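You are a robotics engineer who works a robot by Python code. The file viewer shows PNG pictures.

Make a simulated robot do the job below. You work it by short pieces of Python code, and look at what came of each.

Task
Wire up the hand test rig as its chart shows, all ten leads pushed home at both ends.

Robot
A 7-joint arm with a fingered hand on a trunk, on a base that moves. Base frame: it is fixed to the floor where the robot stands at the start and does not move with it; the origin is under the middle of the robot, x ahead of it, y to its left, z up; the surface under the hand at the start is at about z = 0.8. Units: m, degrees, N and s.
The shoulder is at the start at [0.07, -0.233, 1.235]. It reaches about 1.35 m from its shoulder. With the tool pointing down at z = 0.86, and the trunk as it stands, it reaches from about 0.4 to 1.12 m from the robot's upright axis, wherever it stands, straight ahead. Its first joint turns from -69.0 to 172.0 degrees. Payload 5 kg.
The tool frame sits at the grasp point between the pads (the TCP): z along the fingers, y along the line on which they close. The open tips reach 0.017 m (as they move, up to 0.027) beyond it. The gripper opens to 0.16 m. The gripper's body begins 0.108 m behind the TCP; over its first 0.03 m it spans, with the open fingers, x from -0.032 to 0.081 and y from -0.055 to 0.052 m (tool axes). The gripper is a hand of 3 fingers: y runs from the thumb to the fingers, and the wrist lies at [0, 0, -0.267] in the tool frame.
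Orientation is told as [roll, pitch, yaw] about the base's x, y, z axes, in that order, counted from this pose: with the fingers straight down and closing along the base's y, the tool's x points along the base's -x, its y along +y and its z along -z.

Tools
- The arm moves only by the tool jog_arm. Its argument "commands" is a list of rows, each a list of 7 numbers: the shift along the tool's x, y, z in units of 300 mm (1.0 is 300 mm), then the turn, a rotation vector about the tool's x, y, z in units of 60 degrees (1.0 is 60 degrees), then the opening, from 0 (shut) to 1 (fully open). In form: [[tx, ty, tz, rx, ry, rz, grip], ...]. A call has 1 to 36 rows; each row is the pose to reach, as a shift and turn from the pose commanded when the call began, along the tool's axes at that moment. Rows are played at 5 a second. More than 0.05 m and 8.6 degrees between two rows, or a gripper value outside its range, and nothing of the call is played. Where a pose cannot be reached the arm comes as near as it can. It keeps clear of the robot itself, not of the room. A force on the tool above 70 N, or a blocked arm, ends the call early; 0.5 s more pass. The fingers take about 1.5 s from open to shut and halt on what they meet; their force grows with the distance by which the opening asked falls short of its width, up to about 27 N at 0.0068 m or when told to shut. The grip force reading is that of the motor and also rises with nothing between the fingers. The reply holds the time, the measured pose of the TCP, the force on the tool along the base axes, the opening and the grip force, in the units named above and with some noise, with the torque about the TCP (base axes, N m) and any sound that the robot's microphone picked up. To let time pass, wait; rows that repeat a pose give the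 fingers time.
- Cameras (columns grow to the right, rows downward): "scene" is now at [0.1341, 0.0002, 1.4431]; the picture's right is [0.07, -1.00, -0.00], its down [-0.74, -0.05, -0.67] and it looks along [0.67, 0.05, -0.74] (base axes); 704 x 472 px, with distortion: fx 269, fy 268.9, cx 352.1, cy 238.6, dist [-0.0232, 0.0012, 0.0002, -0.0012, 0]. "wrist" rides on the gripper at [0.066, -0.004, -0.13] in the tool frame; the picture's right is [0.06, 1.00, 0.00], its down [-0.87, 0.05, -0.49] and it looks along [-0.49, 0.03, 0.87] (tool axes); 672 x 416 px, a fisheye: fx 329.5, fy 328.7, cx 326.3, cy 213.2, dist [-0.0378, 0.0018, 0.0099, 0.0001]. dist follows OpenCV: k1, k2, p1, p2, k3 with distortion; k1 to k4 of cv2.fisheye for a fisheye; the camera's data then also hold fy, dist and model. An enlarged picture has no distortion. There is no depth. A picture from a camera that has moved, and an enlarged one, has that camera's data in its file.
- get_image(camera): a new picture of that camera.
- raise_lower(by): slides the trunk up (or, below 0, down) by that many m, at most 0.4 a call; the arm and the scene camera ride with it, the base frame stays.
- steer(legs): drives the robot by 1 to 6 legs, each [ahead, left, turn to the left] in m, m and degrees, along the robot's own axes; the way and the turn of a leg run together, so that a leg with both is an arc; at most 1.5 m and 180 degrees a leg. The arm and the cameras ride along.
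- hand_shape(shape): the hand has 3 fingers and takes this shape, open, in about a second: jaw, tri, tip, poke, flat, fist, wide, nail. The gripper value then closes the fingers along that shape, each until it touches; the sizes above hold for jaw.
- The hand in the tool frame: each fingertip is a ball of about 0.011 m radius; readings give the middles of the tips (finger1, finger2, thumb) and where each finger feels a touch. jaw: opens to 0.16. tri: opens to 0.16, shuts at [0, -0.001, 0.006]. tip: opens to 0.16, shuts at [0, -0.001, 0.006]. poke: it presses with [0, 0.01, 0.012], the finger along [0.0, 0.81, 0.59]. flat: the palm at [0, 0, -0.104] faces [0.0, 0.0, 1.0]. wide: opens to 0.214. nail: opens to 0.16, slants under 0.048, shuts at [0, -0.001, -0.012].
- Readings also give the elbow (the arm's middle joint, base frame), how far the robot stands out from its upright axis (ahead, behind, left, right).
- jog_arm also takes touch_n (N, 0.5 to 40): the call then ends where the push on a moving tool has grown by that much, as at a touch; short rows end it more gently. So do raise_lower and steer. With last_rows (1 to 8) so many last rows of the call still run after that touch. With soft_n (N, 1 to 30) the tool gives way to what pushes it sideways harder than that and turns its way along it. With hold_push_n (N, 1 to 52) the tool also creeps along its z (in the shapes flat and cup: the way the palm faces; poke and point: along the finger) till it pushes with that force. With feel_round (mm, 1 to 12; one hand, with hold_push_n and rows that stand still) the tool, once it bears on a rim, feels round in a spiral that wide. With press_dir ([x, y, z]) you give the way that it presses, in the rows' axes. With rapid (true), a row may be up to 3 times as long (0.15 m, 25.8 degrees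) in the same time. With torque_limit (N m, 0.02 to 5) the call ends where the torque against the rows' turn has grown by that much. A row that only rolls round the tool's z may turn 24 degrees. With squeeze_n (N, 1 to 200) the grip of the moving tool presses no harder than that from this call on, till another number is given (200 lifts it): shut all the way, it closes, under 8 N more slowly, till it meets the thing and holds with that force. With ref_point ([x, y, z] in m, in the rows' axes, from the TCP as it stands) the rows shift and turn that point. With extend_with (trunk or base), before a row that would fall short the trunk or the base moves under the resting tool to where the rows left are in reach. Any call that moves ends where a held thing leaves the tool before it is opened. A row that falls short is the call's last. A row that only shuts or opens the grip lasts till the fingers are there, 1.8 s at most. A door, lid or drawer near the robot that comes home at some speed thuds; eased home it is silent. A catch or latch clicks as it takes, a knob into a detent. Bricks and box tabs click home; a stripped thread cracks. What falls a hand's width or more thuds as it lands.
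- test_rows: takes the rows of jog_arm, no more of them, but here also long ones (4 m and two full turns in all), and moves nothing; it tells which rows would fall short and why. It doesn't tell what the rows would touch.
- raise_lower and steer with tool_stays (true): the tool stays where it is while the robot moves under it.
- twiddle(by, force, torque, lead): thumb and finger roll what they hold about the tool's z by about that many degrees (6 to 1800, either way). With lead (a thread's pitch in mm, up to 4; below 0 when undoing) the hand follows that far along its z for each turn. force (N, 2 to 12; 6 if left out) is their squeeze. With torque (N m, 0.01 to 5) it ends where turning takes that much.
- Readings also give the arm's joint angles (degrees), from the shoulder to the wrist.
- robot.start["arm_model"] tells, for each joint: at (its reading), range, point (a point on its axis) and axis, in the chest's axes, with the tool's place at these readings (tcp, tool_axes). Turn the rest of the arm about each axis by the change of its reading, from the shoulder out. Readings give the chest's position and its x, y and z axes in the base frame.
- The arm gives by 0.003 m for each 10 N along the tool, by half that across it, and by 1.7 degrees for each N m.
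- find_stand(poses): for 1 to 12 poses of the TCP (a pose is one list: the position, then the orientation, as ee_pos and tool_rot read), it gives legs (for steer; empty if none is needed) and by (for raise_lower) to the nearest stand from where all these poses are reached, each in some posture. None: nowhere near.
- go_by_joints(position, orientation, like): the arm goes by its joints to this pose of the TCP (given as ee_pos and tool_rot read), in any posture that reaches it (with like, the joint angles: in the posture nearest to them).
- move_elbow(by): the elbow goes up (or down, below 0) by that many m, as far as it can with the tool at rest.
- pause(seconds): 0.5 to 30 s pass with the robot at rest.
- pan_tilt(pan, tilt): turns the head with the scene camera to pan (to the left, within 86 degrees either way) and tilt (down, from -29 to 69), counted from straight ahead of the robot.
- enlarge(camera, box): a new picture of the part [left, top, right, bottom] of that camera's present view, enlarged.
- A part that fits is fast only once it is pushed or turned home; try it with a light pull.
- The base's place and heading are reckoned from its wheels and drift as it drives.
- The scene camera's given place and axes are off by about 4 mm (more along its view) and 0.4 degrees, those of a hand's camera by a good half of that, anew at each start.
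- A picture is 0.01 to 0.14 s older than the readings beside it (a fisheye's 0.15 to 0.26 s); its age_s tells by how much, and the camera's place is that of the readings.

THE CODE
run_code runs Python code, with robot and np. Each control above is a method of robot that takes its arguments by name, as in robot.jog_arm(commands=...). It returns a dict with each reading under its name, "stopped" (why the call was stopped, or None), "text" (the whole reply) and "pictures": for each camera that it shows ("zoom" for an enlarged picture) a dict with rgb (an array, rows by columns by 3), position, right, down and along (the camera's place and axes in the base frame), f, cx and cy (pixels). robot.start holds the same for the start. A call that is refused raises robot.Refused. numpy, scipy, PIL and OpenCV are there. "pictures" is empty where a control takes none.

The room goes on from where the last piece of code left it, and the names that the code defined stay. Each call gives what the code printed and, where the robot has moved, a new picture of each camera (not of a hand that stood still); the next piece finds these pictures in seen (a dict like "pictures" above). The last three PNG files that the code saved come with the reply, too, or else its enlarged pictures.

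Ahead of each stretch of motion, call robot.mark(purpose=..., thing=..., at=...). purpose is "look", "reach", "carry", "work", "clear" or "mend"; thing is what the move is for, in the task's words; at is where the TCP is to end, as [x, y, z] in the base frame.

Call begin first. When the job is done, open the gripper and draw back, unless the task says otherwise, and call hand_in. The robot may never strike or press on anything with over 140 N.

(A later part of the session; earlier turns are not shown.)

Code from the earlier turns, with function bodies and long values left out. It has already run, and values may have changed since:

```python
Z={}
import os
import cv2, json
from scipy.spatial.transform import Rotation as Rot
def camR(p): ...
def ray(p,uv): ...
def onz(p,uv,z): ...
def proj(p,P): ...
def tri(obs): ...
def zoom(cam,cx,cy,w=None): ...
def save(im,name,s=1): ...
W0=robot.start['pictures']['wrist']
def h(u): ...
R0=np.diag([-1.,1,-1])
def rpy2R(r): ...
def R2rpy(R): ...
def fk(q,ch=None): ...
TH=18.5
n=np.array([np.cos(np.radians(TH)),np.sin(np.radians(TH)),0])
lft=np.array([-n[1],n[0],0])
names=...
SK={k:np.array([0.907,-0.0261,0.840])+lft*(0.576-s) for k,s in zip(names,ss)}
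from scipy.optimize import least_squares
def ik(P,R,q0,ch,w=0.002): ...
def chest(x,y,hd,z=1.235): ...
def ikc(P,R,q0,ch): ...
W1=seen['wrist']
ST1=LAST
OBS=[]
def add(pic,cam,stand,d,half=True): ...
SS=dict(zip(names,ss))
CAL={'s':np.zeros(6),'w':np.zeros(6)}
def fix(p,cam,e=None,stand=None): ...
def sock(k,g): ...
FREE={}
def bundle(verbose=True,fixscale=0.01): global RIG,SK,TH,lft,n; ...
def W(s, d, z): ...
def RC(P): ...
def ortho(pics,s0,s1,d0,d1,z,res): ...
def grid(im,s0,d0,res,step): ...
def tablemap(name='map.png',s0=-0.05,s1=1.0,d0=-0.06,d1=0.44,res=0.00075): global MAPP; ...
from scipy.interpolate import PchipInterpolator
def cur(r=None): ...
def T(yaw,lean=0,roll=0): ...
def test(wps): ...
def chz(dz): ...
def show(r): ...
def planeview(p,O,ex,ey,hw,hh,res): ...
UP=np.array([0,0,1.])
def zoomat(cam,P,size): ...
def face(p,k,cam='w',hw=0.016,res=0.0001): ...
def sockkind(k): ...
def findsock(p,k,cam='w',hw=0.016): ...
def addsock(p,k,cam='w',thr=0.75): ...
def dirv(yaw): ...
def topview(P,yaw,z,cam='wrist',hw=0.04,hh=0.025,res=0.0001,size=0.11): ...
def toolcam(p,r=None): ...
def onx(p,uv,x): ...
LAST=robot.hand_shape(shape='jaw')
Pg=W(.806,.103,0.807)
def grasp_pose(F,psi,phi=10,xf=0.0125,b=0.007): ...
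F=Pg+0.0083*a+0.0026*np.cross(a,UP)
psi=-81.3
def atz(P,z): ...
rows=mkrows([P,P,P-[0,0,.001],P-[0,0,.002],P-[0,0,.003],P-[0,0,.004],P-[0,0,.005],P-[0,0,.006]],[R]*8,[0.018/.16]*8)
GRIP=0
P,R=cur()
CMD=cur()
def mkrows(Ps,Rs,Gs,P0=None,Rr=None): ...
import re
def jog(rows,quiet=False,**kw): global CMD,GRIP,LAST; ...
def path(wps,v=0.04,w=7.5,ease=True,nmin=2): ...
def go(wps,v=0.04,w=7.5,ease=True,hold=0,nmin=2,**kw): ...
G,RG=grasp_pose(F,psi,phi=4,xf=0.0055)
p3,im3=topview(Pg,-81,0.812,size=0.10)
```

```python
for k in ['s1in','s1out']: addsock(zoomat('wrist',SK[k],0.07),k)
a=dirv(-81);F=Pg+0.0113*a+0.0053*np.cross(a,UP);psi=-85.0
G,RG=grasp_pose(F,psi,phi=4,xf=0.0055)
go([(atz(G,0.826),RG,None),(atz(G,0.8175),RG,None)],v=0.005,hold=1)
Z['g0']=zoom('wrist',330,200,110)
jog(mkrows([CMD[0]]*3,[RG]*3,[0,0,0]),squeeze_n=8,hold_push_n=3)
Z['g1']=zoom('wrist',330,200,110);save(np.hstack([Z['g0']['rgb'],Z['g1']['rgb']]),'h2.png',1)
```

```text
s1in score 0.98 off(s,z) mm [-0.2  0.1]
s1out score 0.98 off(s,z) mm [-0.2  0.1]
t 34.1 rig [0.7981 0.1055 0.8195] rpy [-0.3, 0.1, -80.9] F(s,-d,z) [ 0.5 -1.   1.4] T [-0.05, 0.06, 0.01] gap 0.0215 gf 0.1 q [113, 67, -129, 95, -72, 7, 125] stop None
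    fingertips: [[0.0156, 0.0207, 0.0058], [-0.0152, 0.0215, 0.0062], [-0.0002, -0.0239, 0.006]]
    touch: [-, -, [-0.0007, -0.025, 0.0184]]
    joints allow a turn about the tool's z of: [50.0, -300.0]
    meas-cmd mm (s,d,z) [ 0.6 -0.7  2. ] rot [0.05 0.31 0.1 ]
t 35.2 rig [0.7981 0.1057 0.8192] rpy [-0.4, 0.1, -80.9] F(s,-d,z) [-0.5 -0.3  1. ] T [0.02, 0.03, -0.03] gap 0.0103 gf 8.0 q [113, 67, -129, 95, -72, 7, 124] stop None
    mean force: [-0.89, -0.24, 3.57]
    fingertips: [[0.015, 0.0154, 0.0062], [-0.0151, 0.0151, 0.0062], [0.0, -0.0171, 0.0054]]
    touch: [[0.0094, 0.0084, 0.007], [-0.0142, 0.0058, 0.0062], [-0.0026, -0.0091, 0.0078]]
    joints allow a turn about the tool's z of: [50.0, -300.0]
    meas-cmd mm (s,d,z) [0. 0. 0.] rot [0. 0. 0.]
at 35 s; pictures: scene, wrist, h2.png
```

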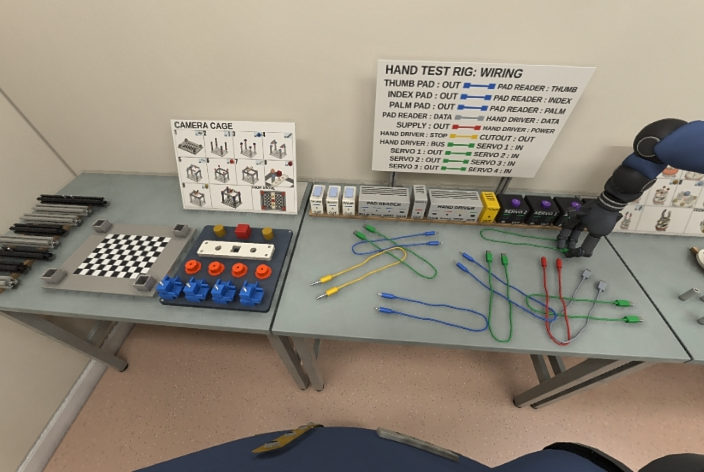

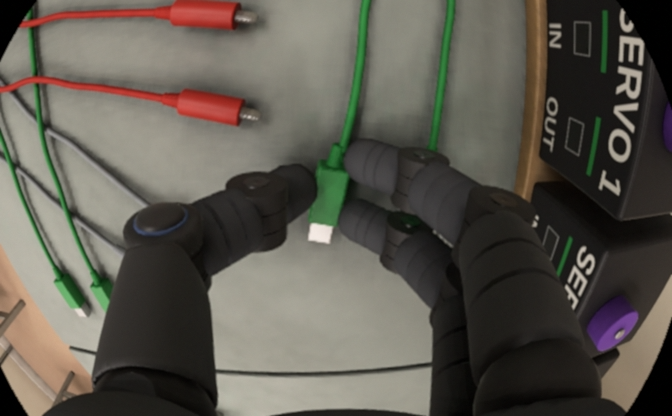

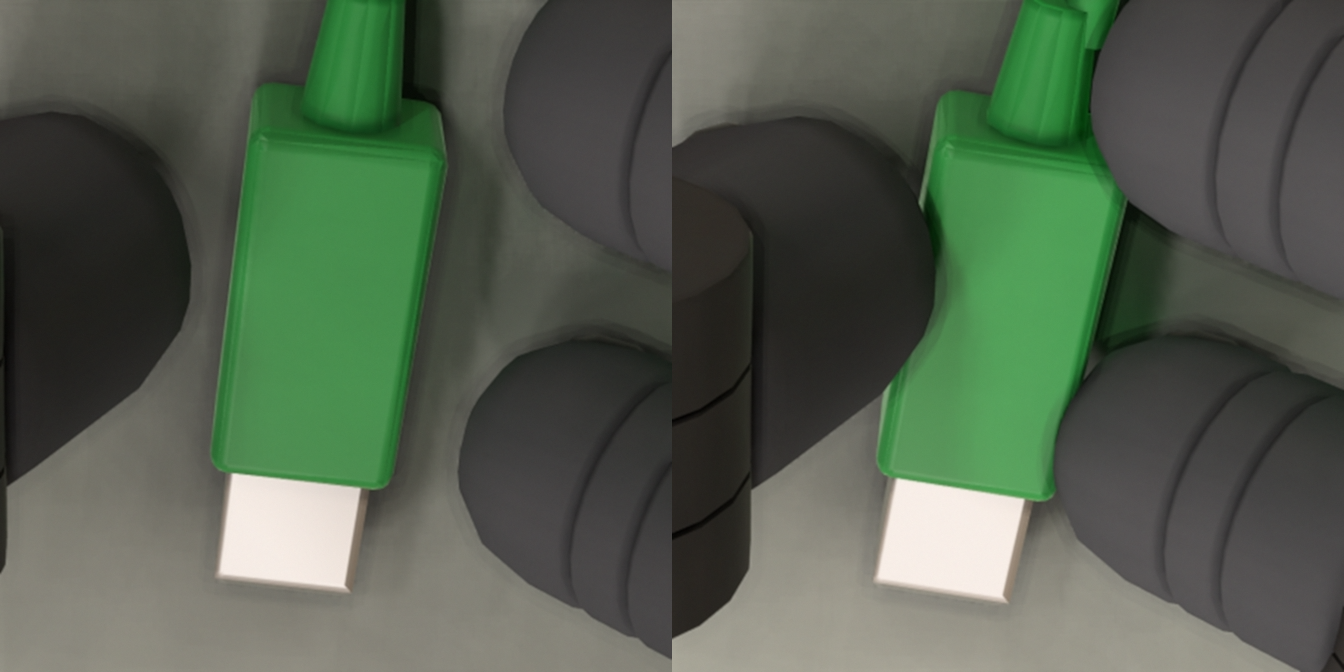

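```python
robot.mark(purpose='carry',thing='green lead plug',at=list(W(.672,.04,.852)))
P,R=CMD
go([(P+[0,0,.035],R,None)],v=0.008)
Z['g2']=zoom('wrist',330,200,110);save(np.hstack([Z['g1']['rgb'],Z['g2']['rgb']]),'h2.png',1)
Z['h1']=zoomat('scene',cur()[0],0.15);save(Z['h1'],'h1.png',1)
```

```text
t 37.0 rig [0.7973 0.1062 0.854 ] rpy [-0.3, 0.1, -80.9] F(s,-d,z) [-0.2  0.5 -0.2] T [-0.03, 0.0, 0.0] gap 0.0103 gf 5.8 q [116, 67, -127, 95, -76, 8, 124] stop None
    fingertips: [[0.015, 0.0154, 0.0062], [-0.0151, 0.0151, 0.0062], [-0.0008, -0.0163, 0.0038]]
    touch: [[0.0093, 0.01, 0.0081], [-0.0134, 0.0055, 0.0074], [-0.0019, -0.0074, 0.0067]]
    joints allow a turn about the tool's z of: [50.0, -300.0]
    meas-cmd mm (s,d,z) [-0.8  0.5 -0.2] rot [ 0.02 -0.1  -0.  ]
at 37 s; pictures: scene, wrist, h2.png, h1.png
```

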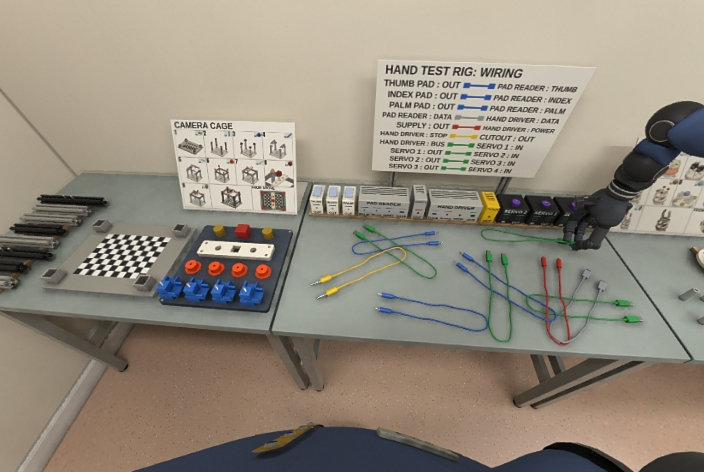

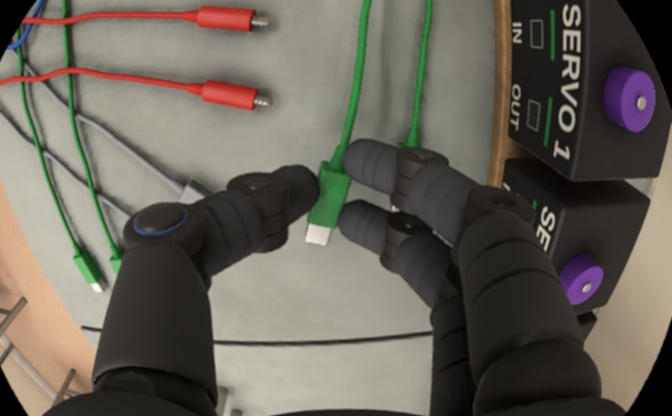

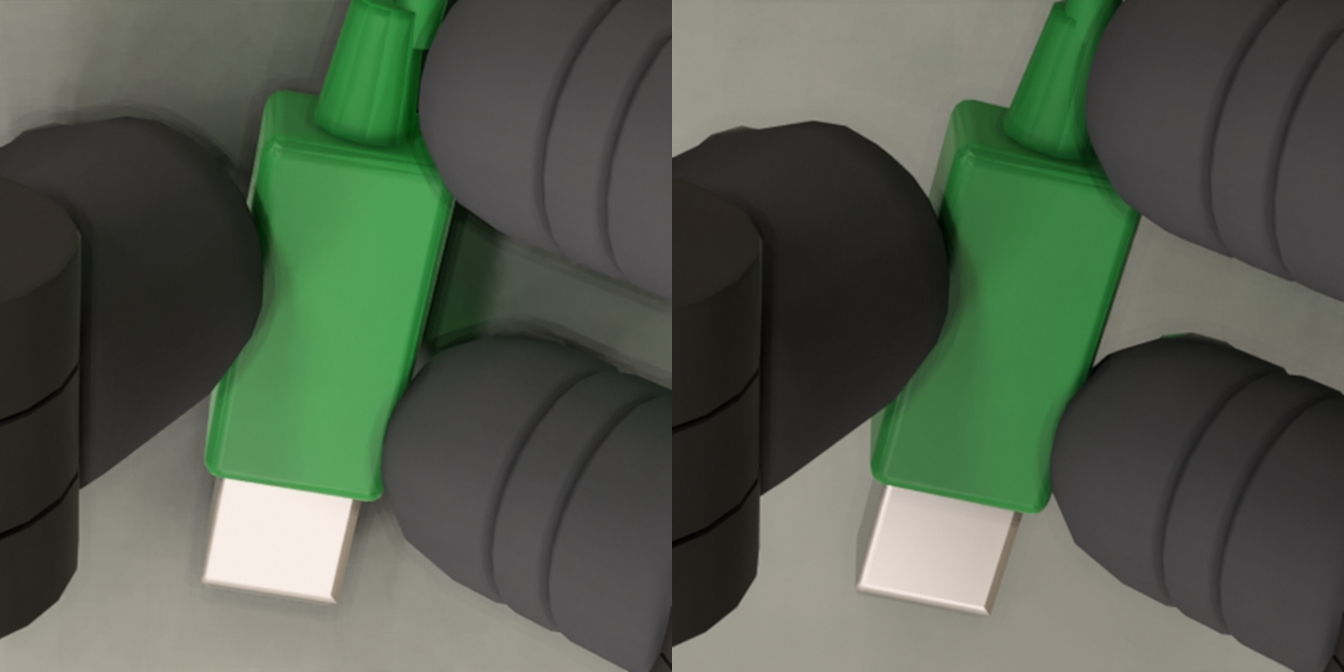

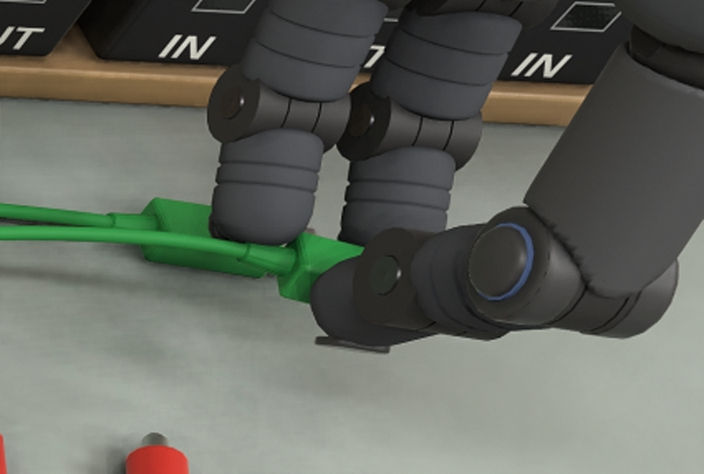

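```python
from scipy.spatial import ConvexHull
from scipy import ndimage as ndi
# wrist camera in the tool frame (mean of the mounts given so far, plus calibration)
WM=[]
def wristmount():
    Ps=[w[0] for w in WM];Rs=Rot.from_matrix([w[1] for w in WM]).mean().as_matrix();return np.mean(Ps,0),Rs
def notemount(p,r=None):
    P,R=cur(r);U,_,Vt=np.linalg.svd(camR(p));WM.append((R.T@(np.array(p['position'])-P),R.T@U@Vt))
notemount(W0,robot.start);notemount(W1,ST1);notemount(Z['g2'])
print([ (w[0],Rot.from_matrix(w[1]).as_rotvec()) for w in WM])
def tcam(p):
    Pm,Rm=wristmount();q=dict(p);q.update(position=Pm,right=Rm[:,0],down=Rm[:,1],along=Rm[:,2]);return fix(q,'w')
def pj(p,P):
    c=(np.asarray(P)-p['position'])@camR(p);return c[...,:2]/c[...,2:]*p['f']+[p['cx'],p['cy']]
def plugR(yaw,pitch,roll):
    """plug axes (x = nose, y = left, z = up) in the tool frame; zero = nose along tool -x, top toward tool -z"""
    return R0@Rot.from_euler('ZYX',[yaw,pitch,roll],degrees=True).as_matrix()
DIM={'G':dict(L=.029,W=.0142,H=.011,r=.001,nL=.0105,nW=.0115,nH=.008)}
def boxpts(x0,x1,w,h_): return np.array([[x,y,z] for x in (x0,x1) for y in (-w/2,w/2) for z in (-h_/2,h_/2)])
def drawplug(p,F,Rp,kind,s=1):
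    D=DIM[kind];im=np.ascontiguousarray(p['rgb']).copy()
    if s!=1: im=cv2.resize(im,None,fx=s,fy=s,interpolation=cv2.INTER_CUBIC)
    for pts,col in ((boxpts(-D['L'],0,D['W'],D['H']),(255,255,0)),(boxpts(0,D['nL'],D['nW'],D['nH']),(255,0,0))):
        u=(pj(p,F+pts@Rp.T)+.5)*s-.5
        for i in range(8):
            for j in range(i):
                if bin(i^j).count('1')==1: cv2.line(im,tuple(np.round(u[i]*16).astype(int)),tuple(np.round(u[j]*16).astype(int)),col,1,cv2.LINE_AA,4)
    return im
t0=tcam(Z['g0'])
print('top corners',onz(t0,[(214,468),(388,490),(250,133),(446,155)],0.0073),'nose',onz(t0,[(217,577),(351,592)],0.0088))
```

```text
[(array([ 0.0654, -0.0053, -0.1296]), array([-0.4109, -0.3875,  1.4728])), (array([ 0.0655, -0.0056, -0.1296]), array([-0.4133, -0.3854,  1.4732])), (array([ 0.066 , -0.0022, -0.1299]), array([-0.4138, -0.3857,  1.4727]))]
top corners [[-0.0177 -0.0087  0.0073]
 [-0.0189  0.0052  0.0073]
 [ 0.0106 -0.0071  0.0073]
 [ 0.0098  0.0072  0.0073]] nose [[-0.029  -0.0081  0.0088]
 [-0.0299  0.003   0.0088]]
at 37 s; pictures: none, as the robot has not moved
```

```python
print(LAST['pictures'].keys(),LAST['ee_pos'])
P,R=cur()
for k,p in LAST['pictures'].items(): print(k,p['position'],p['along'],R.T@(p['position']-P))
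for i in range(3):
    p=robot.get_image(camera='wrist')['pictures']['wrist'];print(p['position'],p['along'],R.T@(p['position']-P))
print(Z['g2']['position'])
print(open('now.json').read()[:1500])
print(sorted(os.listdir('pics'))[-10:])
```

```text
dict_keys([]) [0.874, -0.2747, 0.854]
[ 0.8621 -0.21    0.984 ] [ 0.105  -0.4789 -0.8715] [ 0.066  -0.0022 -0.1299]
[ 0.8621 -0.21    0.984 ] [ 0.105  -0.4789 -0.8715] [ 0.066  -0.0022 -0.1299]
[ 0.8621 -0.21    0.984 ] [ 0.105  -0.4789 -0.8715] [ 0.066  -0.0022 -0.1299]
[ 0.8621 -0.21    0.984 ]
{"scene": "pics/162_scene", "wrist": "pics/162_wrist"}
['162_scene.json', '162_scene.png', '162_wrist.json', '162_wrist.png', '163_wrist.json', '163_wrist.png', '164_wrist.json', '164_wrist.png', '165_wrist.json', '165_wrist.png']
at 37 s; pictures: none, as the robot has not moved
```

```python
WM[:]=[(np.array([0.066,-0.004,-0.13]),wristmount()[1])]
def edgefit(p,kind,x0,prior=None,dims=False,ranges=(12,6,4,3),verbose=True):
    """fit plug pose x=(F[3],yaw,pitch,roll) in tool frame to image edges. p: tool-frame camera"""
    D=dict(DIM[kind]);img=cv2.GaussianBlur(p['rgb'].astype(np.float32),(0,0),1.0)
    mx=img.max(2);mn=img.min(2);finger=ndi.binary_opening((mx<FTH)&(mx-mn<22),iterations=4);fd=ndi.distance_transform_edt(~finger)
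    x=np.array(x0,float);C=p['position']
    keys=['L','W','H','nL','nW'] if dims else []
    def segs(x,D):
        F=x[:3];Rp=plugR(*x[3:6]);c=Rp.T@(C-F);out=[]
        if D.get('round'):
            def sil(xa,xb,r,tag,ts):
                q=np.array([c[1],c[2]]);dd=np.linalg.norm(q);an=np.arctan2(q[1],q[0]);da=np.arccos(r/dd)
                for sg in (1,-1):
                    e=r*np.array([np.cos(an+sg*da),np.sin(an+sg*da)])
                    for t in ts: out.append((np.array([xa+(xb-xa)*t,e[0],e[1]]),np.array([1.,0,0]),0,tag))
                return an
            an=sil(-D['L'],0,D['W']/2,'b',np.linspace(.08,.92,24));sil(0,D['nL']-D['nW']*.6,D['nW']/2,'n',np.linspace(.3,1,12))
            r=D['W']/2-D['r']
            for t in np.linspace(-1.0,1.0,14):
                e=np.array([0,np.cos(an+t),np.sin(an+t)]);out.append((e*r+[-D['r'],0,0],np.cross([1,0,0],e),D['r'],'b'))
            for t in list(np.linspace(1.8,2.3,5))+list(np.linspace(-1.8,-2.3,5)):
                e=np.array([0,np.cos(an+t),np.sin(an+t)]);out.append((e*r+[-D['L']+D['r'],0,0],np.cross([1,0,0],e),D['r'],'b'))
            ctr={'b':np.array([-D['L']/2,0,0]),'n':np.array([D['nL']/3,0,0])}
        else:
            r=D['r'];ctr={'b':np.array([-D['L']/2,0,0]),'n':np.array([D['nL']/3,0,0])}
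            for tag,lo,hi,rr in (('b',np.array([-D['L']+r,-D['W']/2+r,-D['H']/2+r]),np.array([-r,D['W']/2-r,D['H']/2-r]),r),('n',np.array([0,-D['nW']/2+NR,-D['nH']/2+NR]),np.array([D['nL']-NR,D['nW']/2-NR,D['nH']/2-NR]),NR)):
                for sg in (1,-1):
                    y=hi[1] if sg>0 else lo[1];z=lo[2] if sg*(c[1]-y)>0 else hi[2]
                    ts=np.linspace(.06,.94,22) if tag=='b' else np.linspace(.45 if z<0 else .25,.85,8)
                    for t in ts: out.append((np.array([lo[0]+(hi[0]-lo[0])*t,y,z]),np.array([1.,0,0]),rr,tag))
                for t in np.linspace(.1,.9,16): out.append((np.array([hi[0],lo[1]+(hi[1]-lo[1])*t,hi[2]]),np.array([0,1.,0]),rr,tag))
                if tag=='b':
                    for t in (.03,.07,.11,.89,.93,.97): out.append((np.array([lo[0],lo[1]+(hi[1]-lo[1])*t,lo[2]]),np.array([0,1.,0]),rr,tag))
        Pp=np.array([o[0] for o in out])@Rp.T+F;Tt=np.array([o[1] for o in out])@Rp.T;rr=np.array([o[2] for o in out]);cc=np.array([ctr[o[3]] for o in out])@Rp.T+F
        u=pj(p,Pp);t=pj(p,Pp+Tt*1e-4)-u;t/=np.linalg.norm(t,axis=1)[:,None];nn=np.c_[t[:,1],-t[:,0]];nn*=np.sign(((u-pj(p,cc))*nn).sum(1))[:,None]
        z=(Pp-C)@p['along'];return u+nn*(rr*p['f']/z)[:,None],nn,[o[3] for o in out]
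    pr0=np.array(x0 if prior is None else prior,float);sp=np.array([.004,.004,.002,10,5,10 if not D.get('round') else .01])
    if dims: sp[[2,4,5]]=[1e-5,.01,.01]
    y=np.r_[x,[D[k] for k in keys]]
    for rg in ranges:
        Dy=dict(D,**dict(zip(keys,y[6:])));u,nn,tags=segs(y,Dy);ts=np.arange(-rg,rg+.01,.5)
        pts=u[:,None]+ts[None,:,None]*nn[:,None]
        def samp(q): return np.stack([ndi.map_coordinates(img[...,c_],[q[...,1],q[...,0]],order=1,mode='nearest') for c_ in range(3)],-1)
        d=samp(pts+nn[:,None]*1.0)-samp(pts-nn[:,None]*1.0);chroma=d-d.mean(-1,keepdims=True)
        isb=np.array([t=='b' for t in tags])[:,None]
        g=np.where(isb&(kind!='Gy'),np.linalg.norm(chroma,axis=-1)*2,np.linalg.norm(d,axis=-1))*np.exp(-(ts/rg)**2*.5)
        j=g.argmax(1);I=np.arange(len(j));jj=np.clip(j,1,len(ts)-2);a_,b_,c_=g[I,jj-1],g[I,jj],g[I,jj+1]
        tt=ts[jj]+0.5*np.clip(0.5*(a_-c_)/np.minimum(a_-2*b_+c_,-1e-6),-1,1);m=u+tt[:,None]*nn
        H_,W_=fd.shape;inb=(m[:,0]>2)&(m[:,0]<W_-3)&(m[:,1]>2)&(m[:,1]<H_-3)
        ok=inb&(g.max(1)>8)&(j>0)&(j<len(ts)-1)&(ndi.map_coordinates(fd,[m[:,1],m[:,0]],order=1)>4)
        def f(y):
            u2,_,_=segs(y,dict(D,**dict(zip(keys,y[6:]))));return np.r_[((u2-m)*nn).sum(1)[ok]/0.7,(y[:6]-pr0)/sp,(y[6:]-[D[k] for k in keys])/0.001]
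        s=least_squares(f,y,x_scale=np.r_[.001,.001,.001,1,1,1,[.001]*len(keys)],loss='cauchy',f_scale=max(1,rg/3),diff_step=None);y=s.x
    u,nn,tags=segs(y,dict(D,**dict(zip(keys,y[6:]))));e=((u-m)*nn).sum(1)[ok]
    sd=np.sqrt(np.diag(np.linalg.pinv(s.jac.T@s.jac)))
    if verbose: print('fit F mm',(y[:3]*1000).round(2),'ypr',y[3:6].round(1),'sd',(sd[:6]*[1000,1000,1000,1,1,1]).round(2),'n',ok.sum(),'med err px %.2f'%np.median(abs(e)),dict(zip(keys,(y[6:]*1000).round(2))))
    im=np.ascontiguousarray(p['rgb']).copy()
    for q,w,o in zip(u,m,ok):
        cv2.circle(im,tuple(np.round(q*16).astype(int)),24,(255,255,0) if o else (255,0,255),-1,cv2.LINE_AA,4)
    return y,im
FTH=75;NR=0.0004
ya,ia=edgefit(tcam(Z['g0']),'G',[-.0185,-.0018,.0128,-3.5,0,0],dims=True)
for k,v in zip(['L','W','H','nL','nW'],ya[6:]): DIM['G'][k]=v
yb,ib=edgefit(tcam(Z['g2']),'G',[-.0195,-.002,.0128,-8,0,5],ranges=(25,12,6,4,3))
save(np.hstack([ia,ib]),'h2.png')
```

```text
fit F mm [-18.6   -1.65  12.8 ] ypr [-4. -0.  0.] sd [0.25 0.02 0.01 0.06 0.01 0.01] n 69 med err px 0.05 {'L': np.float64(28.95), 'W': np.float64(14.3), 'H': np.float64(11.0), 'nL': np.float64(10.56), 'nW': np.float64(10.3)}
fit F mm [-19.53  -2.62  11.21] ypr [-11.9  -2.2   5. ] sd [0.12 0.01 0.2  0.09 0.47 0.23] n 61 med err px 0.29 {}
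at 37 s; pictures: h2.png
```

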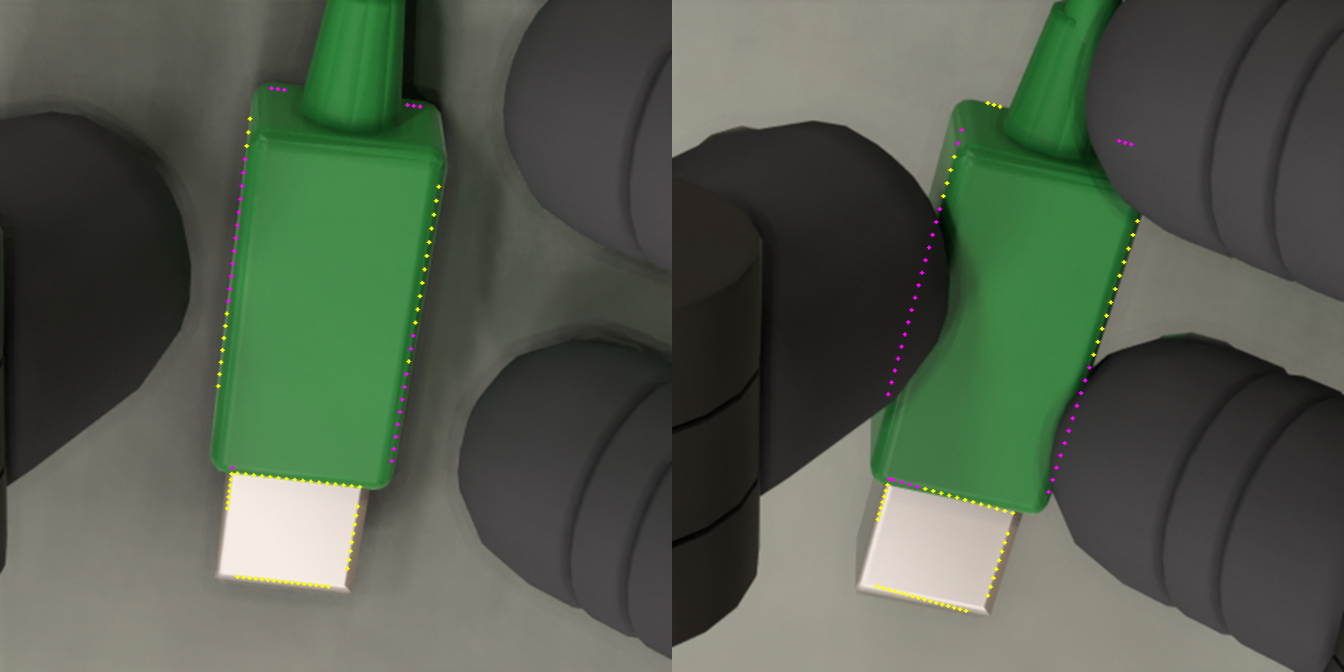

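```python
def colorscore(rgb,kind):
    im=cv2.GaussianBlur(rgb.astype(np.float32),(0,0),0.8);R_,G_,B_=im[...,0],im[...,1],im[...,2];S=R_+G_+B_+30
    if kind=='G': return (G_-(R_+B_)/2)/S-0.075
    if kind=='B': return (B_-(R_+G_)/2)/S-0.06
    if kind=='R': return (R_-(G_+B_)/2)/S-0.13
    if kind=='Y': return ((R_+G_)/2-B_)/S-0.14
    if kind=='Gy': return (B_-G_)/S+0.008
def fingermask(p,tips):
    H_,W_=p['rgb'].shape[:2];m=np.zeros((H_,W_),np.uint8)
    for i,t in enumerate(tips):
        t=np.array(t);sg=1 if i<2 else -1
        for k in np.linspace(0,1,5):
            c=t+k*np.array([0,sg*0.013,-0.02]);u=pj(p,c);z=(c-p['position'])@p['along']
            cv2.circle(m,tuple(np.round(u).astype(int)),int((0.0122 if i<2 else 0.0132)*p['f']/z),1,-1)
    im=cv2.GaussianBlur(p['rgb'].astype(np.float32),(0,0),1.0);mx=im.max(2);mn=im.min(2)
    return (m>0)&(mx<105)&(mx-mn<30)
def hullpts(D):
    r=D['r']
    if D.get('round'):
        an=np.linspace(0,2*np.pi,72,endpoint=False);rr=D['W']/2-r
        return np.array([[x,rr*np.cos(a),rr*np.sin(a)] for x in (-D['L']+r,-r) for a in an])
    return boxpts(-D['L']+r,-r,D['W']-2*r,D['H']-2*r)
def sdist(u,Q):
    hv=u[ConvexHull(u).vertices];A=hv;B=np.roll(hv,-1,0);E=B-A;L2=(E**2).sum(1)
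    d=Q[:,None]-A[None];t=np.clip((d*E).sum(2)/L2,0,1);v=d-t[...,None]*E;dist=np.linalg.norm(v,axis=2);j=dist.argmin(1)
    inside=((E[None,:,0]*d[...,1]-E[None,:,1]*d[...,0])>=0).all(1)
    return np.where(inside,-1,1)*dist[np.arange(len(Q)),j]
def outline(p,kind,seed,tips):
    sc=colorscore(p['rgb'],kind);m=ndi.binary_opening(sc>0,iterations=2);lab,_=ndi.label(m)
    u=np.round(seed).astype(int);win=lab[max(0,u[1]-30):u[1]+30,max(0,u[0]-30):u[0]+30];l=np.bincount(win[win>0]).argmax();m=ndi.binary_fill_holes(lab==l)
    c=max(cv2.findContours(m.astype(np.uint8),cv2.RETR_EXTERNAL,cv2.CHAIN_APPROX_NONE)[0],key=len)[:,0].astype(float)
    cs=ndi.gaussian_filter1d(c,3,axis=0,mode='wrap');t=np.roll(cs,-2,0)-np.roll(cs,2,0);t/=np.linalg.norm(t,axis=1)[:,None]+1e-9;nn=np.c_[-t[:,1],t[:,0]]
    S=lambda im,q: ndi.map_coordinates(im.astype(np.float32),[q[...,1],q[...,0]],order=1,mode='nearest')
    if S(m,cs+3*nn).mean()>0.5: nn=-nn
    cs,nn=cs[::3],nn[::3];ts=np.arange(-5,5.01,.25);pr=S(sc,cs[:,None]+ts[None,:,None]*nn[:,None])
    g=-np.gradient(ndi.gaussian_filter1d(pr,3,axis=1),axis=1);Q=cs+ts[g.argmax(1)][:,None]*nn
    fm=fingermask(p,tips) if tips is not None else np.zeros(m.shape,bool);H_,W_=m.shape
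    ok=(S(fm,Q+4*nn)<.5)&(S(fm,Q+8*nn)<.5)&(Q[:,0]>3)&(Q[:,0]<W_-4)&(Q[:,1]>3)&(Q[:,1]<H_-4)
    return Q,ok
def silfit(p,kind,x0,tips,free=(),sp=None,verbose=True):
    D=dict(DIM[kind]);x0=np.array(x0,float);Q,ok=outline(p,kind,pj(p,x0[:3]+plugR(*x0[3:6])@[-D['L']/2,0,D['H']/3]),tips)
    sp=np.array([.005,.005,.002,10,5,10 if not D.get('round') else .01]) if sp is None else np.array(sp)
    y=np.r_[x0,[D[k] for k in free]];free=list(free)
    def model(y):
        Dy=dict(D,**dict(zip(free,y[6:])));Rp=plugR(*y[3:6]);X=y[:3]+hullpts(Dy)@Rp.T
        return pj(p,X),Dy['r']*p['f']/((X-p['position'])@p['along']).mean(),Dy,Rp
    for it,fs in enumerate((12,5,2,1,1)):
        u,rp,Dy,Rp=model(y)
        an=np.linspace(0,2*np.pi,16);tail=pj(p,y[:3]+np.array([[x,r_*np.cos(a),r_*np.sin(a)] for x,r_ in ((-Dy['L'],.0046),(-Dy['L']-.03,.012)) for a in an])@Rp.T)
        use=ok&(sdist(tail,Q)>2)&(abs(sdist(u,Q)-rp)<(60,30,10,5,4)[it])
        def f(y):
            u,rp,_,_=model(y);return np.r_[(sdist(u,Q[use])-rp)/0.8,(y[:6]-x0)/sp,(y[6:]-[D[k] for k in free])/0.002]
        sc_=np.r_[.001,.001,.001,1,1,1,[.001]*len(free)]
        s=least_squares(lambda z:f(z*sc_+y),np.zeros(len(y)),loss='cauchy',f_scale=fs,diff_step=None,jac='3-point');y=y+s.x*sc_
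    u,rp,Dy,Rp=model(y);e=sdist(u,Q[use])-rp;sd=np.sqrt(np.diag(np.linalg.pinv(s.jac.T@s.jac)))
    if verbose: print('fit F mm',(y[:3]*1000).round(2),'ypr',y[3:6].round(1),'sd',sd[:6].round(2),'n',use.sum(),'med px %.2f'%np.median(abs(e)),{k:round(v*1000,2) for k,v in zip(free,y[6:].tolist())})
    im=np.ascontiguousarray(p['rgb']).copy()
    for q,o in zip(Q,use): cv2.circle(im,tuple(np.round(q*16).astype(int)),16,(255,255,0) if o else (255,0,255),-1,cv2.LINE_AA,4)
    if D.get('round'):
        an=np.linspace(0,2*np.pi,36);X=np.array([[x,r_*np.cos(a),r_*np.sin(a)] for x,r_ in ((0,D['nW']/2),(D['nL']-D['nW']/2,D['nW']/2),(D['nL']-D['nW']*.15,D['nW']*.36),(D['nL'],1e-5)) for a in an])
        un=pj(p,y[:3]+X@Rp.T);polys=[un[ConvexHull(un).vertices]]
    else: polys=[pj(p,y[:3]+np.array([[0,-1,1],[1,-1,1],[1,1,1],[0,1,1]])*[D['nL'],D['nW']/2,D['nH']/2]@Rp.T)]
    polys.append(u[ConvexHull(u).vertices])
    for po in polys: cv2.polylines(im,[np.round(po*16).astype(np.int32)],True,(255,0,0) if kind!='R' else (0,255,255),1,cv2.LINE_AA,4)
    return y,im
DIM['G']=dict(L=.029,W=.0142,H=.011,r=.001,nL=.011,nW=.0115,nH=.008)
tips0=[[0.0156,0.0207,0.0058],[-0.0152,0.0215,0.0062],[-0.0002,-0.0239,0.006]]
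ya,ia=silfit(tcam(Z['g0']),'G',[-.0185,-.0018,.0128,-3.5,0,0],tips0,free=['L','W'],sp=[.005,.005,1e-5,10,.01,.01])
for k,v in zip(['L','W'],ya[6:]): DIM['G'][k]=v
yb,ib=silfit(tcam(Z['g2']),'G',[-.0195,-.002,.0128,-8,0,0],LAST['fingertips'])
save(np.hstack([ia,ib]),'h2.png')
```

```text
fit F mm [-18.53  -1.46  12.8 ] ypr [-4.  0.  0.] sd [0.01 0.01 0.01 0.04 0.01 0.01] n 322 med px 0.31 {'L': 29.31, 'W': 14.4}
fit F mm [-19.63  -2.89  11.63] ypr [-11.3  -0.6  -3. ] sd [0.11 0.03 0.12 0.12 0.83 0.32] n 153 med px 0.20 {}
at 37 s; pictures: h2.png
```

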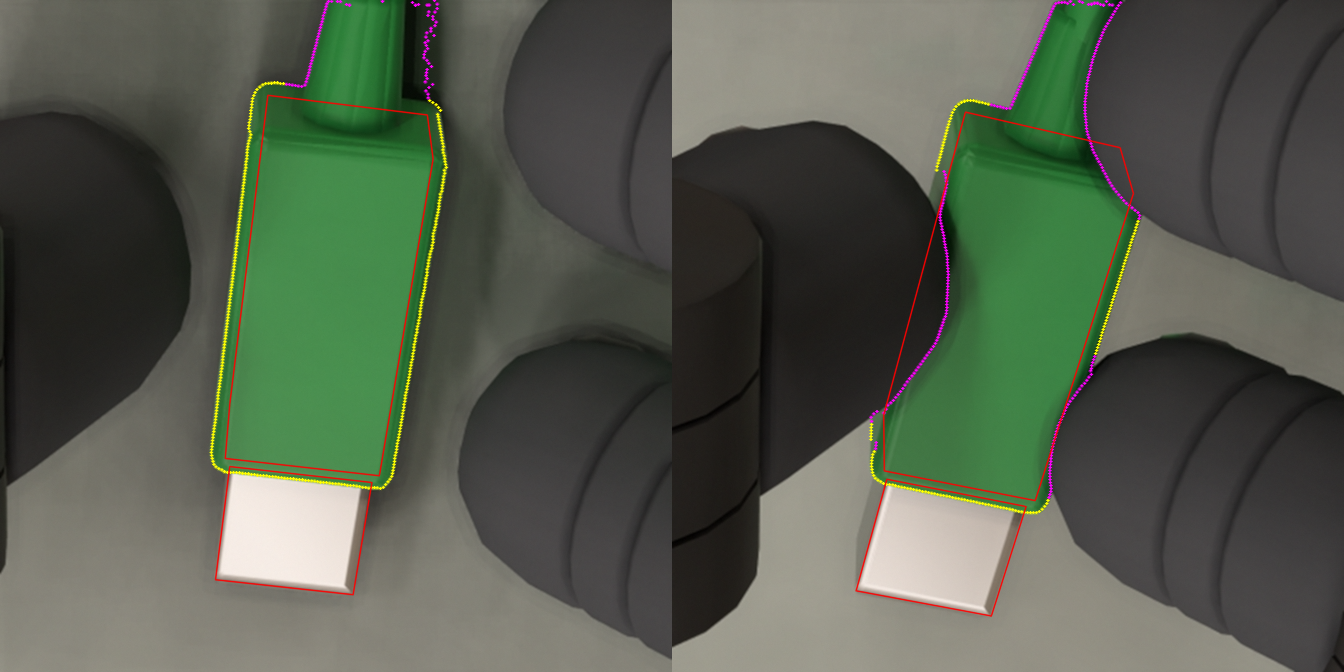

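```python
def toolfor(k,x,kind,gap,ds=0,dz=0):
    Rw=np.array([n,lft,UP]).T;Rt=Rw@plugR(*x[3:6]).T
    Fw=SK[k]-n*(gap+DIM[kind]['nL'])-lft*ds+UP*dz
    return Fw-Rt@x[:3],Rt
XP=np.array([-.0196,-.0029,.0122,-11.3,-0.3,-3.3])
Pt,Rt=toolfor('s2out',XP,'G',0.006);print(RC(Pt),R2rpy(Rt))
robot.mark(purpose='carry',thing='green lead plug to SERVO 2 OUT',at=list(Pt))
go([(W(.735,.115,.868),T(-25),None),(Pt-n*0.03+UP*0.004,Rt,None),(Pt,Rt,None,0.012)],v=0.025,hold=1)
Z['g3']=zoom('wrist',330,200,110)
yb,ib=silfit(tcam(Z['g3']),'G',XP,LAST['fingertips'])
Z['h1']=zoomat('scene',SK['s2out'],0.15);save(Z['h1'],'h1.png',1)
Z['h2']=zoom('wrist',330,230,330);save(np.hstack([ib,Z['h2']['rgb']]),'h2.png')
```

```text
[0.6726 0.0367 0.8511] [ 3.2948 -0.3526 28.5927]
t 41.6 rig [0.6719 0.0366 0.8501] rpy [3.1, -0.8, 28.3] F(s,-d,z) [-0.3  0.2 -1. ] T [0.05, -0.03, -0.03] gap 0.0094 gf 5.1 q [113, 56, -128, 94, -69, 13, 26] stop None
    fingertips: [[0.015, 0.0154, 0.0062], [-0.0151, 0.0151, 0.0062], [0.0, -0.0163, 0.0047]]
    touch: [[0.01, 0.01, 0.0076], [-0.0132, 0.0066, 0.007], [-0.0016, -0.0058, 0.0057]]
    joints allow a turn about the tool's z of: [150.0, -200.0]
    meas-cmd mm (s,d,z) [-0.7 -0.1 -1. ] rot [ 0.04 -0.49 -0.29]
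fit F mm [-18.33  -2.09  10.78] ypr [-9.8  6.5 -0.4] sd [0.26 0.09 0.31 0.31 1.05 0.67] n 134 med px 0.27 {}
at 42 s; pictures: scene, wrist, h1.png, h2.png
```

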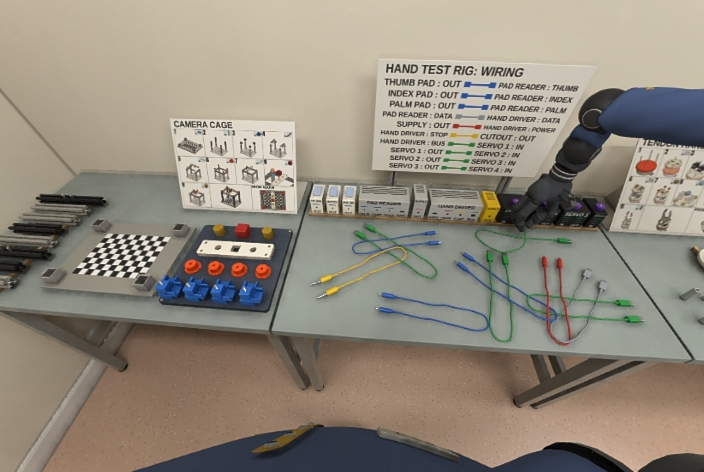

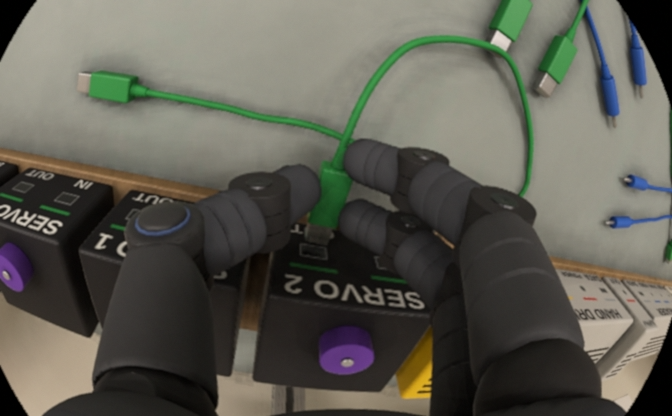

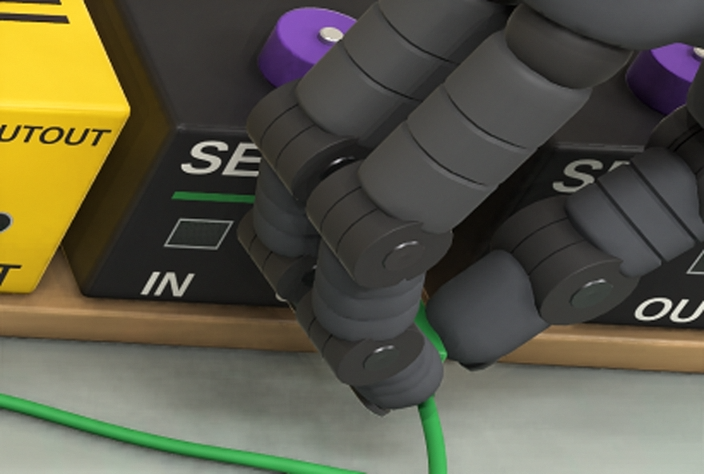

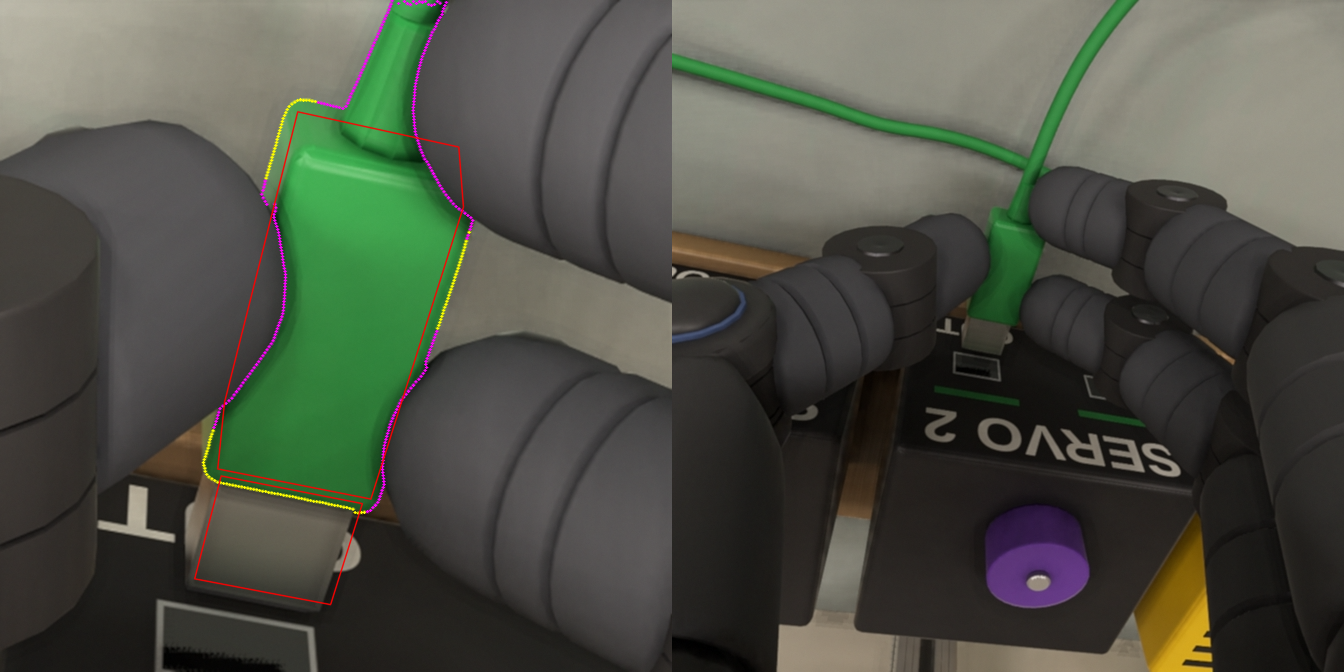

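```python
def locate(keys,thr=0.8,keep=True,verbose=True):
    """wrist camera pose in the world, its place refined from sockets seen"""
    obs=[];ims=[]
    for k in keys:
        try: p=zoomat('wrist',SK[k],0.055)
        except Exception as e: continue
        uv,sc,off,im=findsock(p,k,hw=0.013)
        if verbose: print('  ',k,'%.2f'%sc,off.round(1),end=';')
        if sc>thr:
            obs.append((fix(p,'w'),uv,k))
            if keep: OBS.append(({a:b for a,b in p.items() if a!='rgb'},'w',1,k,uv))
    q=fix(robot.get_image(camera='wrist')['pictures']['wrist'],'w')
    def f(t):
        r=[np.cross(SK[k]-(p['position']+t[:3]),Rot.from_rotvec(t[3:]).apply(ray(p,uv)))/0.0001 for p,uv,k in obs]
        return np.concatenate(r+[t[:3]/0.001,t[3:]/0.0015])
    s=least_squares(f,np.zeros(6),x_scale=1e-3);t=s.x
    if verbose: print('\n   cam shift (s,d,z) mm',(np.array([-t[:3]@lft,-t[:3]@n,t[2]])*1000).round(2),'rot',np.degrees(t[3:]).round(2),'res',np.abs(s.fun[:-6]).max().round(1) if obs else None)
    Rc=Rot.from_rotvec(t[3:]).as_matrix()@camR(q);Pc=q['position']+t[:3]
    tc=tcam(q);Rt=Rc@camR(tc).T;Pt=Pc-Rt@tc['position']
    return Pt,Rt
def plugerr(k,x,kind,Pt,Rt):
    Rp=Rt@plugR(*x[3:6]);tip=Pt+Rt@x[:3]+Rp[:,0]*DIM[kind]['nL'];e=tip-SK[k]
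    ypr=Rot.from_matrix(np.array([n,lft,UP])@Rp).as_euler('ZYX',degrees=True)
    print('nose tip off socket (s,gap,z) mm',(np.array([-e@lft,-e@n,e[2]])*1000).round(2),'plug ypr',ypr.round(1))
    return np.array([-e@lft,-e@n,e[2]]),ypr
Pv,Rv=locate(['s2out','s3in','s3out','ddata','power'])
print('vision tcp',RC(Pv),R2rpy(Rv),'reported',RC(cur()[0]),LAST['tool_rot'])
yb,ib=silfit(tcam(Z['g3']),'G',XP,LAST['fingertips'],sp=[.005,.005,.0003,10,.3,10])
plugerr('s2out',yb,'G',Pv,Rv);plugerr('s2out',XP,'G',Pv,Rv);save(ib,'h2.png')
```

```text
s2out 0.76 [0.5 2.3];   s3in 0.93 [-3.3  2.8];   s3out 0.90 [-4.4  3. ];   ddata 0.91 [4.5 1. ];   power 0.98 [4.7 1.2];
   cam shift (s,d,z) mm [0.   2.21 0.9 ] rot [ 0.06  0.05 -0.13] res 1.3
vision tcp [0.673  0.0385 0.8502] [ 3.118  -0.729  28.3707] reported [0.6719 0.0366 0.8501] [3.1, -0.8, 28.3]
fit F mm [-18.48  -2.15  10.93] ypr [-10.    5.8  -0.8] sd [0.26 0.09 0.31 0.34 1.12 0.73] n 134 med px 0.27 {}
nose tip off socket (s,gap,z) mm [-0.21  8.97 -0.63] plug ypr [1.4 5.6 2.4]
nose tip off socket (s,gap,z) mm [ 0.55  7.67 -0.77] plug ypr [-0.2 -0.4 -0.1]
at 42 s; pictures: h2.png
```

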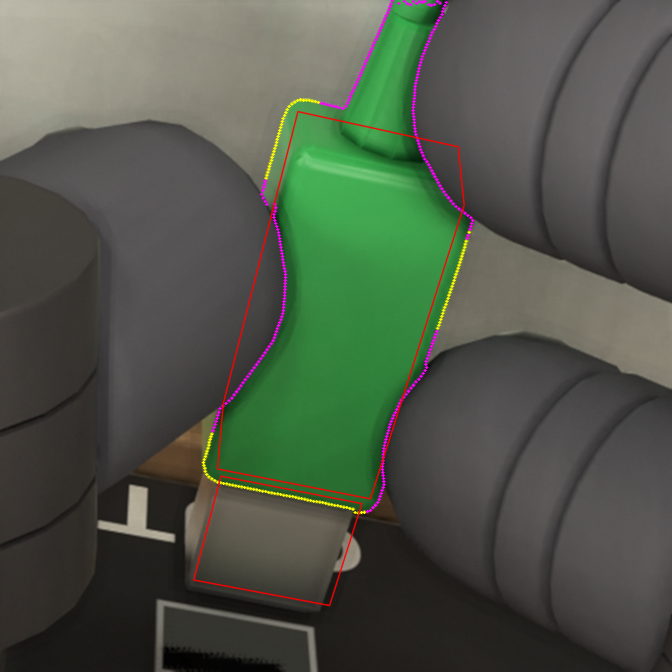

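```python
import inspect
def silfit(p,kind,x0,tips,free=(),sp=None,verbose=True,kp=None):
    D=dict(DIM[kind]);x0=np.array(x0,float);Q,ok=outline(p,kind,pj(p,x0[:3]+plugR(*x0[3:6])@[-D['L']/2,0,D['H']/3]),tips)
    sp=np.array([.005,.005,.0005,10,1.0,6 if not D.get('round') else .01]) if sp is None else np.array(sp)
    y=np.r_[x0,[D[k] for k in free]];free=list(free)
    def model(y):
        Dy=dict(D,**dict(zip(free,y[6:])));Rp=plugR(*y[3:6]);X=y[:3]+hullpts(Dy)@Rp.T
        return pj(p,X),Dy['r']*p['f']/((X-p['position'])@p['along']).mean(),Dy,Rp
    for it,fs in enumerate((20,8,3,1.5,1,1)):
        u,rp,Dy,Rp=model(y)
        an=np.linspace(0,2*np.pi,16);tail=pj(p,y[:3]+np.array([[x,r_*np.cos(a),r_*np.sin(a)] for x,r_ in ((-Dy['L'],.0046),(-Dy['L']-.03,.012)) for a in an])@Rp.T)
        e=sdist(u,Q)-rp;use=ok&(sdist(tail,Q)>2)&(abs(e)<(70,40,15,6,4,4)[it]);wt=1/np.sqrt(1+(e[use]/fs)**2)
        def f(y):
            u,rp,_,Rp=model(y);r=[wt*(sdist(u,Q[use])-rp)/SIG,(y[:6]-x0)/sp,(y[6:]-[D[k] for k in free])/0.002]
            for X,uv in (kp or []): r.append((pj(p,y[:3]+Rp@X)-uv)/1.0)
            return np.concatenate(r)
        sc_=np.r_[.001,.001,.001,1,1,1,[.001]*len(free)]
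        s=least_squares(lambda z:f(z*sc_+y),np.zeros(len(y)),jac='3-point');y=y+s.x*sc_
    u,rp,Dy,Rp=model(y);e=sdist(u,Q[use])-rp;sd=np.sqrt(np.diag(np.linalg.pinv(s.jac.T@s.jac)))
    if verbose: print('fit F mm',(y[:3]*1000).round(2),'ypr',y[3:6].round(1),'sd',sd[:6].round(2),'n',use.sum(),'med px %.2f'%np.median(abs(e)),{k:round(v*1000,2) for k,v in zip(free,y[6:].tolist())})
    im=np.ascontiguousarray(p['rgb']).copy()
    for q,o in zip(Q,use): cv2.circle(im,tuple(np.round(q*16).astype(int)),16,(255,255,0) if o else (255,0,255),-1,cv2.LINE_AA,4)
    if D.get('round'):
        an=np.linspace(0,2*np.pi,36);X=np.array([[x,r_*np.cos(a),r_*np.sin(a)] for x,r_ in ((0,D['nW']/2),(D['nL']-D['nW']/2,D['nW']/2),(D['nL']-D['nW']*.15,D['nW']*.36),(D['nL'],1e-5)) for a in an])
        un=pj(p,y[:3]+X@Rp.T);polys=[un[ConvexHull(un).vertices]]
    else: polys=[pj(p,y[:3]+np.array([[0,-1,1],[1,-1,1],[1,1,1],[0,1,1]])*[D['nL'],D['nW']/2,D['nH']/2]@Rp.T)]
    for po in polys: cv2.polylines(im,[np.round(po*16).astype(np.int32)],True,(255,0,0) if kind!='R' else (0,255,255),1,cv2.LINE_AA,4)
    return y,im
SIG=2.5
x0=[-.0195,-.002,.0122,-8,0,-3]
y2,i2=silfit(tcam(Z['g2']),'G',x0,LAST['fingertips'])
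y3,i3=silfit(tcam(Z['g3']),'G',x0,LAST['fingertips']);save(np.hstack([i2,i3]),'h2.png')
def bundle(verbose=False,fixscale=0.001,pn=0.0008,pr_=0.0015):
    global RIG,n,lft,TH,SK
    fn=sorted({o[3] for o in OBS if o[3] not in SS})
    pk={}
    for o in OBS: pk.setdefault(tuple(np.round(np.r_[o[0]['position'],o[0]['along']],3)),[]).append(o)
    keys=list(pk);nf=20+3*len(fn)
    x0=np.r_[RIG,CAL['s'],CAL['w'],np.zeros(3),np.array([FREE[k] for k in fn]).ravel(),np.zeros(6*len(keys))]
    pre=[]
    for kk in keys:
        L=pk[kk];pre.append((L[0][0],L[0][1],L[0][2],np.array([(o[4]-[o[0]['cx'],o[0]['cy']])/o[0]['f'] for o in L]),np.array([o[0]['f'] for o in L]),[o[3] for o in L]))
    def f(x):
        res=[];pts={k:sock(k,x[:5]) for k in names};pts.update({k:x[20+3*i:23+3*i] for i,k in enumerate(fn)})
        for i,(p,cam,st,xy,ff,ks) in enumerate(pre):
            q=fix(p,cam,(x[5:11] if cam=='s' else x[11:17])+x[nf+6*i:nf+6*i+6],x[17:20] if st==0 else None)
            c=(np.array([pts[k] for k in ks])-q['position'])@camR(q);sg=np.maximum(0.5/ff,0.0001/np.linalg.norm(c,axis=1))*(np.linalg.norm(c,axis=1)/c[:,2])**2
            res.append(((c[:,:2]/c[:,2:]-xy)/sg[:,None]).ravel())
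        res.append(np.r_[(x[4]-1)/fixscale,x[5:8]/[.003,.003,.005],x[8:11]/.005,x[11:14]/[.0017,.0017,.0025],x[14:17]/.003,x[17:20]/[.004,.004,.006],(x[nf:].reshape(-1,6)/[pn,pn,pn,pr_,pr_,pr_]).ravel()])
        return np.concatenate(res)
    s=least_squares(f,x0,x_scale='jac',loss='soft_l1',f_scale=2,max_nfev=12);x=s.x
    CAL['s']=x[5:11];CAL['w']=x[11:17];RIG=x[:5]
    for i,k in enumerate(fn): FREE[k]=x[20+3*i:23+3*i]
    TH=np.degrees(RIG[3]);n=np.array([np.cos(RIG[3]),np.sin(RIG[3]),0]);lft=np.array([-n[1],n[0],0]);SK={k:sock(k,RIG) for k in names}
    sd=np.sqrt(np.diag(np.linalg.inv(s.jac.T@s.jac)))
    print('rig',RIG[:3],TH,RIG[4],'sd',sd[:5]);print('scene',CAL['s']);print('wrist',CAL['w'],sd[11:17])
    if verbose: print((x[nf:].reshape(-1,6)*1000).round(1))
bundle(True)
```

```text
fit F mm [-19.74  -2.89  11.91] ypr [-11.3  -0.1  -3. ] sd [0.18 0.06 0.27 0.21 0.89 0.56] n 153 med px 0.21 {}
fit F mm [-19.59  -2.57  12.02] ypr [-11.7  -0.   -4.5] sd [0.19 0.13 0.27 0.37 0.97 0.82] n 135 med px 0.37 {}
rig [ 0.9093 -0.0309  0.8389] 17.29068501468228 0.998444670757932 sd [0.0007 0.0007 0.0023 0.0023 0.0012]
scene [ 0.0021 -0.     -0.0048  0.0014  0.0014 -0.0002]
wrist [-0.0008  0.0009  0.0038  0.0007 -0.0059  0.0017] [0.0006 0.0012 0.002  0.0013 0.0016 0.002 ]
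[[-0.1  0.  -0.  -0.  -0.1  0.9]
 [-0.1 -0.4 -0.5  0.7 -0.2 -0.1]
 [ 0.1  0.  -0.2 -0.   0.1 -0.4]
 [ 0.   0.1  0.1 -0.2  0.   0.1]
 [-0.2 -0.1  1.3  0.  -0.8 -0.4]
 [ 0.   0.1 -1.1 -0.2 -0.1 -1.2]
 [ 0.1  0.9  0.  -0.9  0.3  0.3]
 [-0.5  1.2  0.6 -0.5 -0.6  0.4]
 [-0.1  0.   0.2 -0.1 -0.2 -0. ]
 [ 0.2 -1.5 -1.8  0.2  0.7  2.4]]
at 42 s; pictures: h2.png
```

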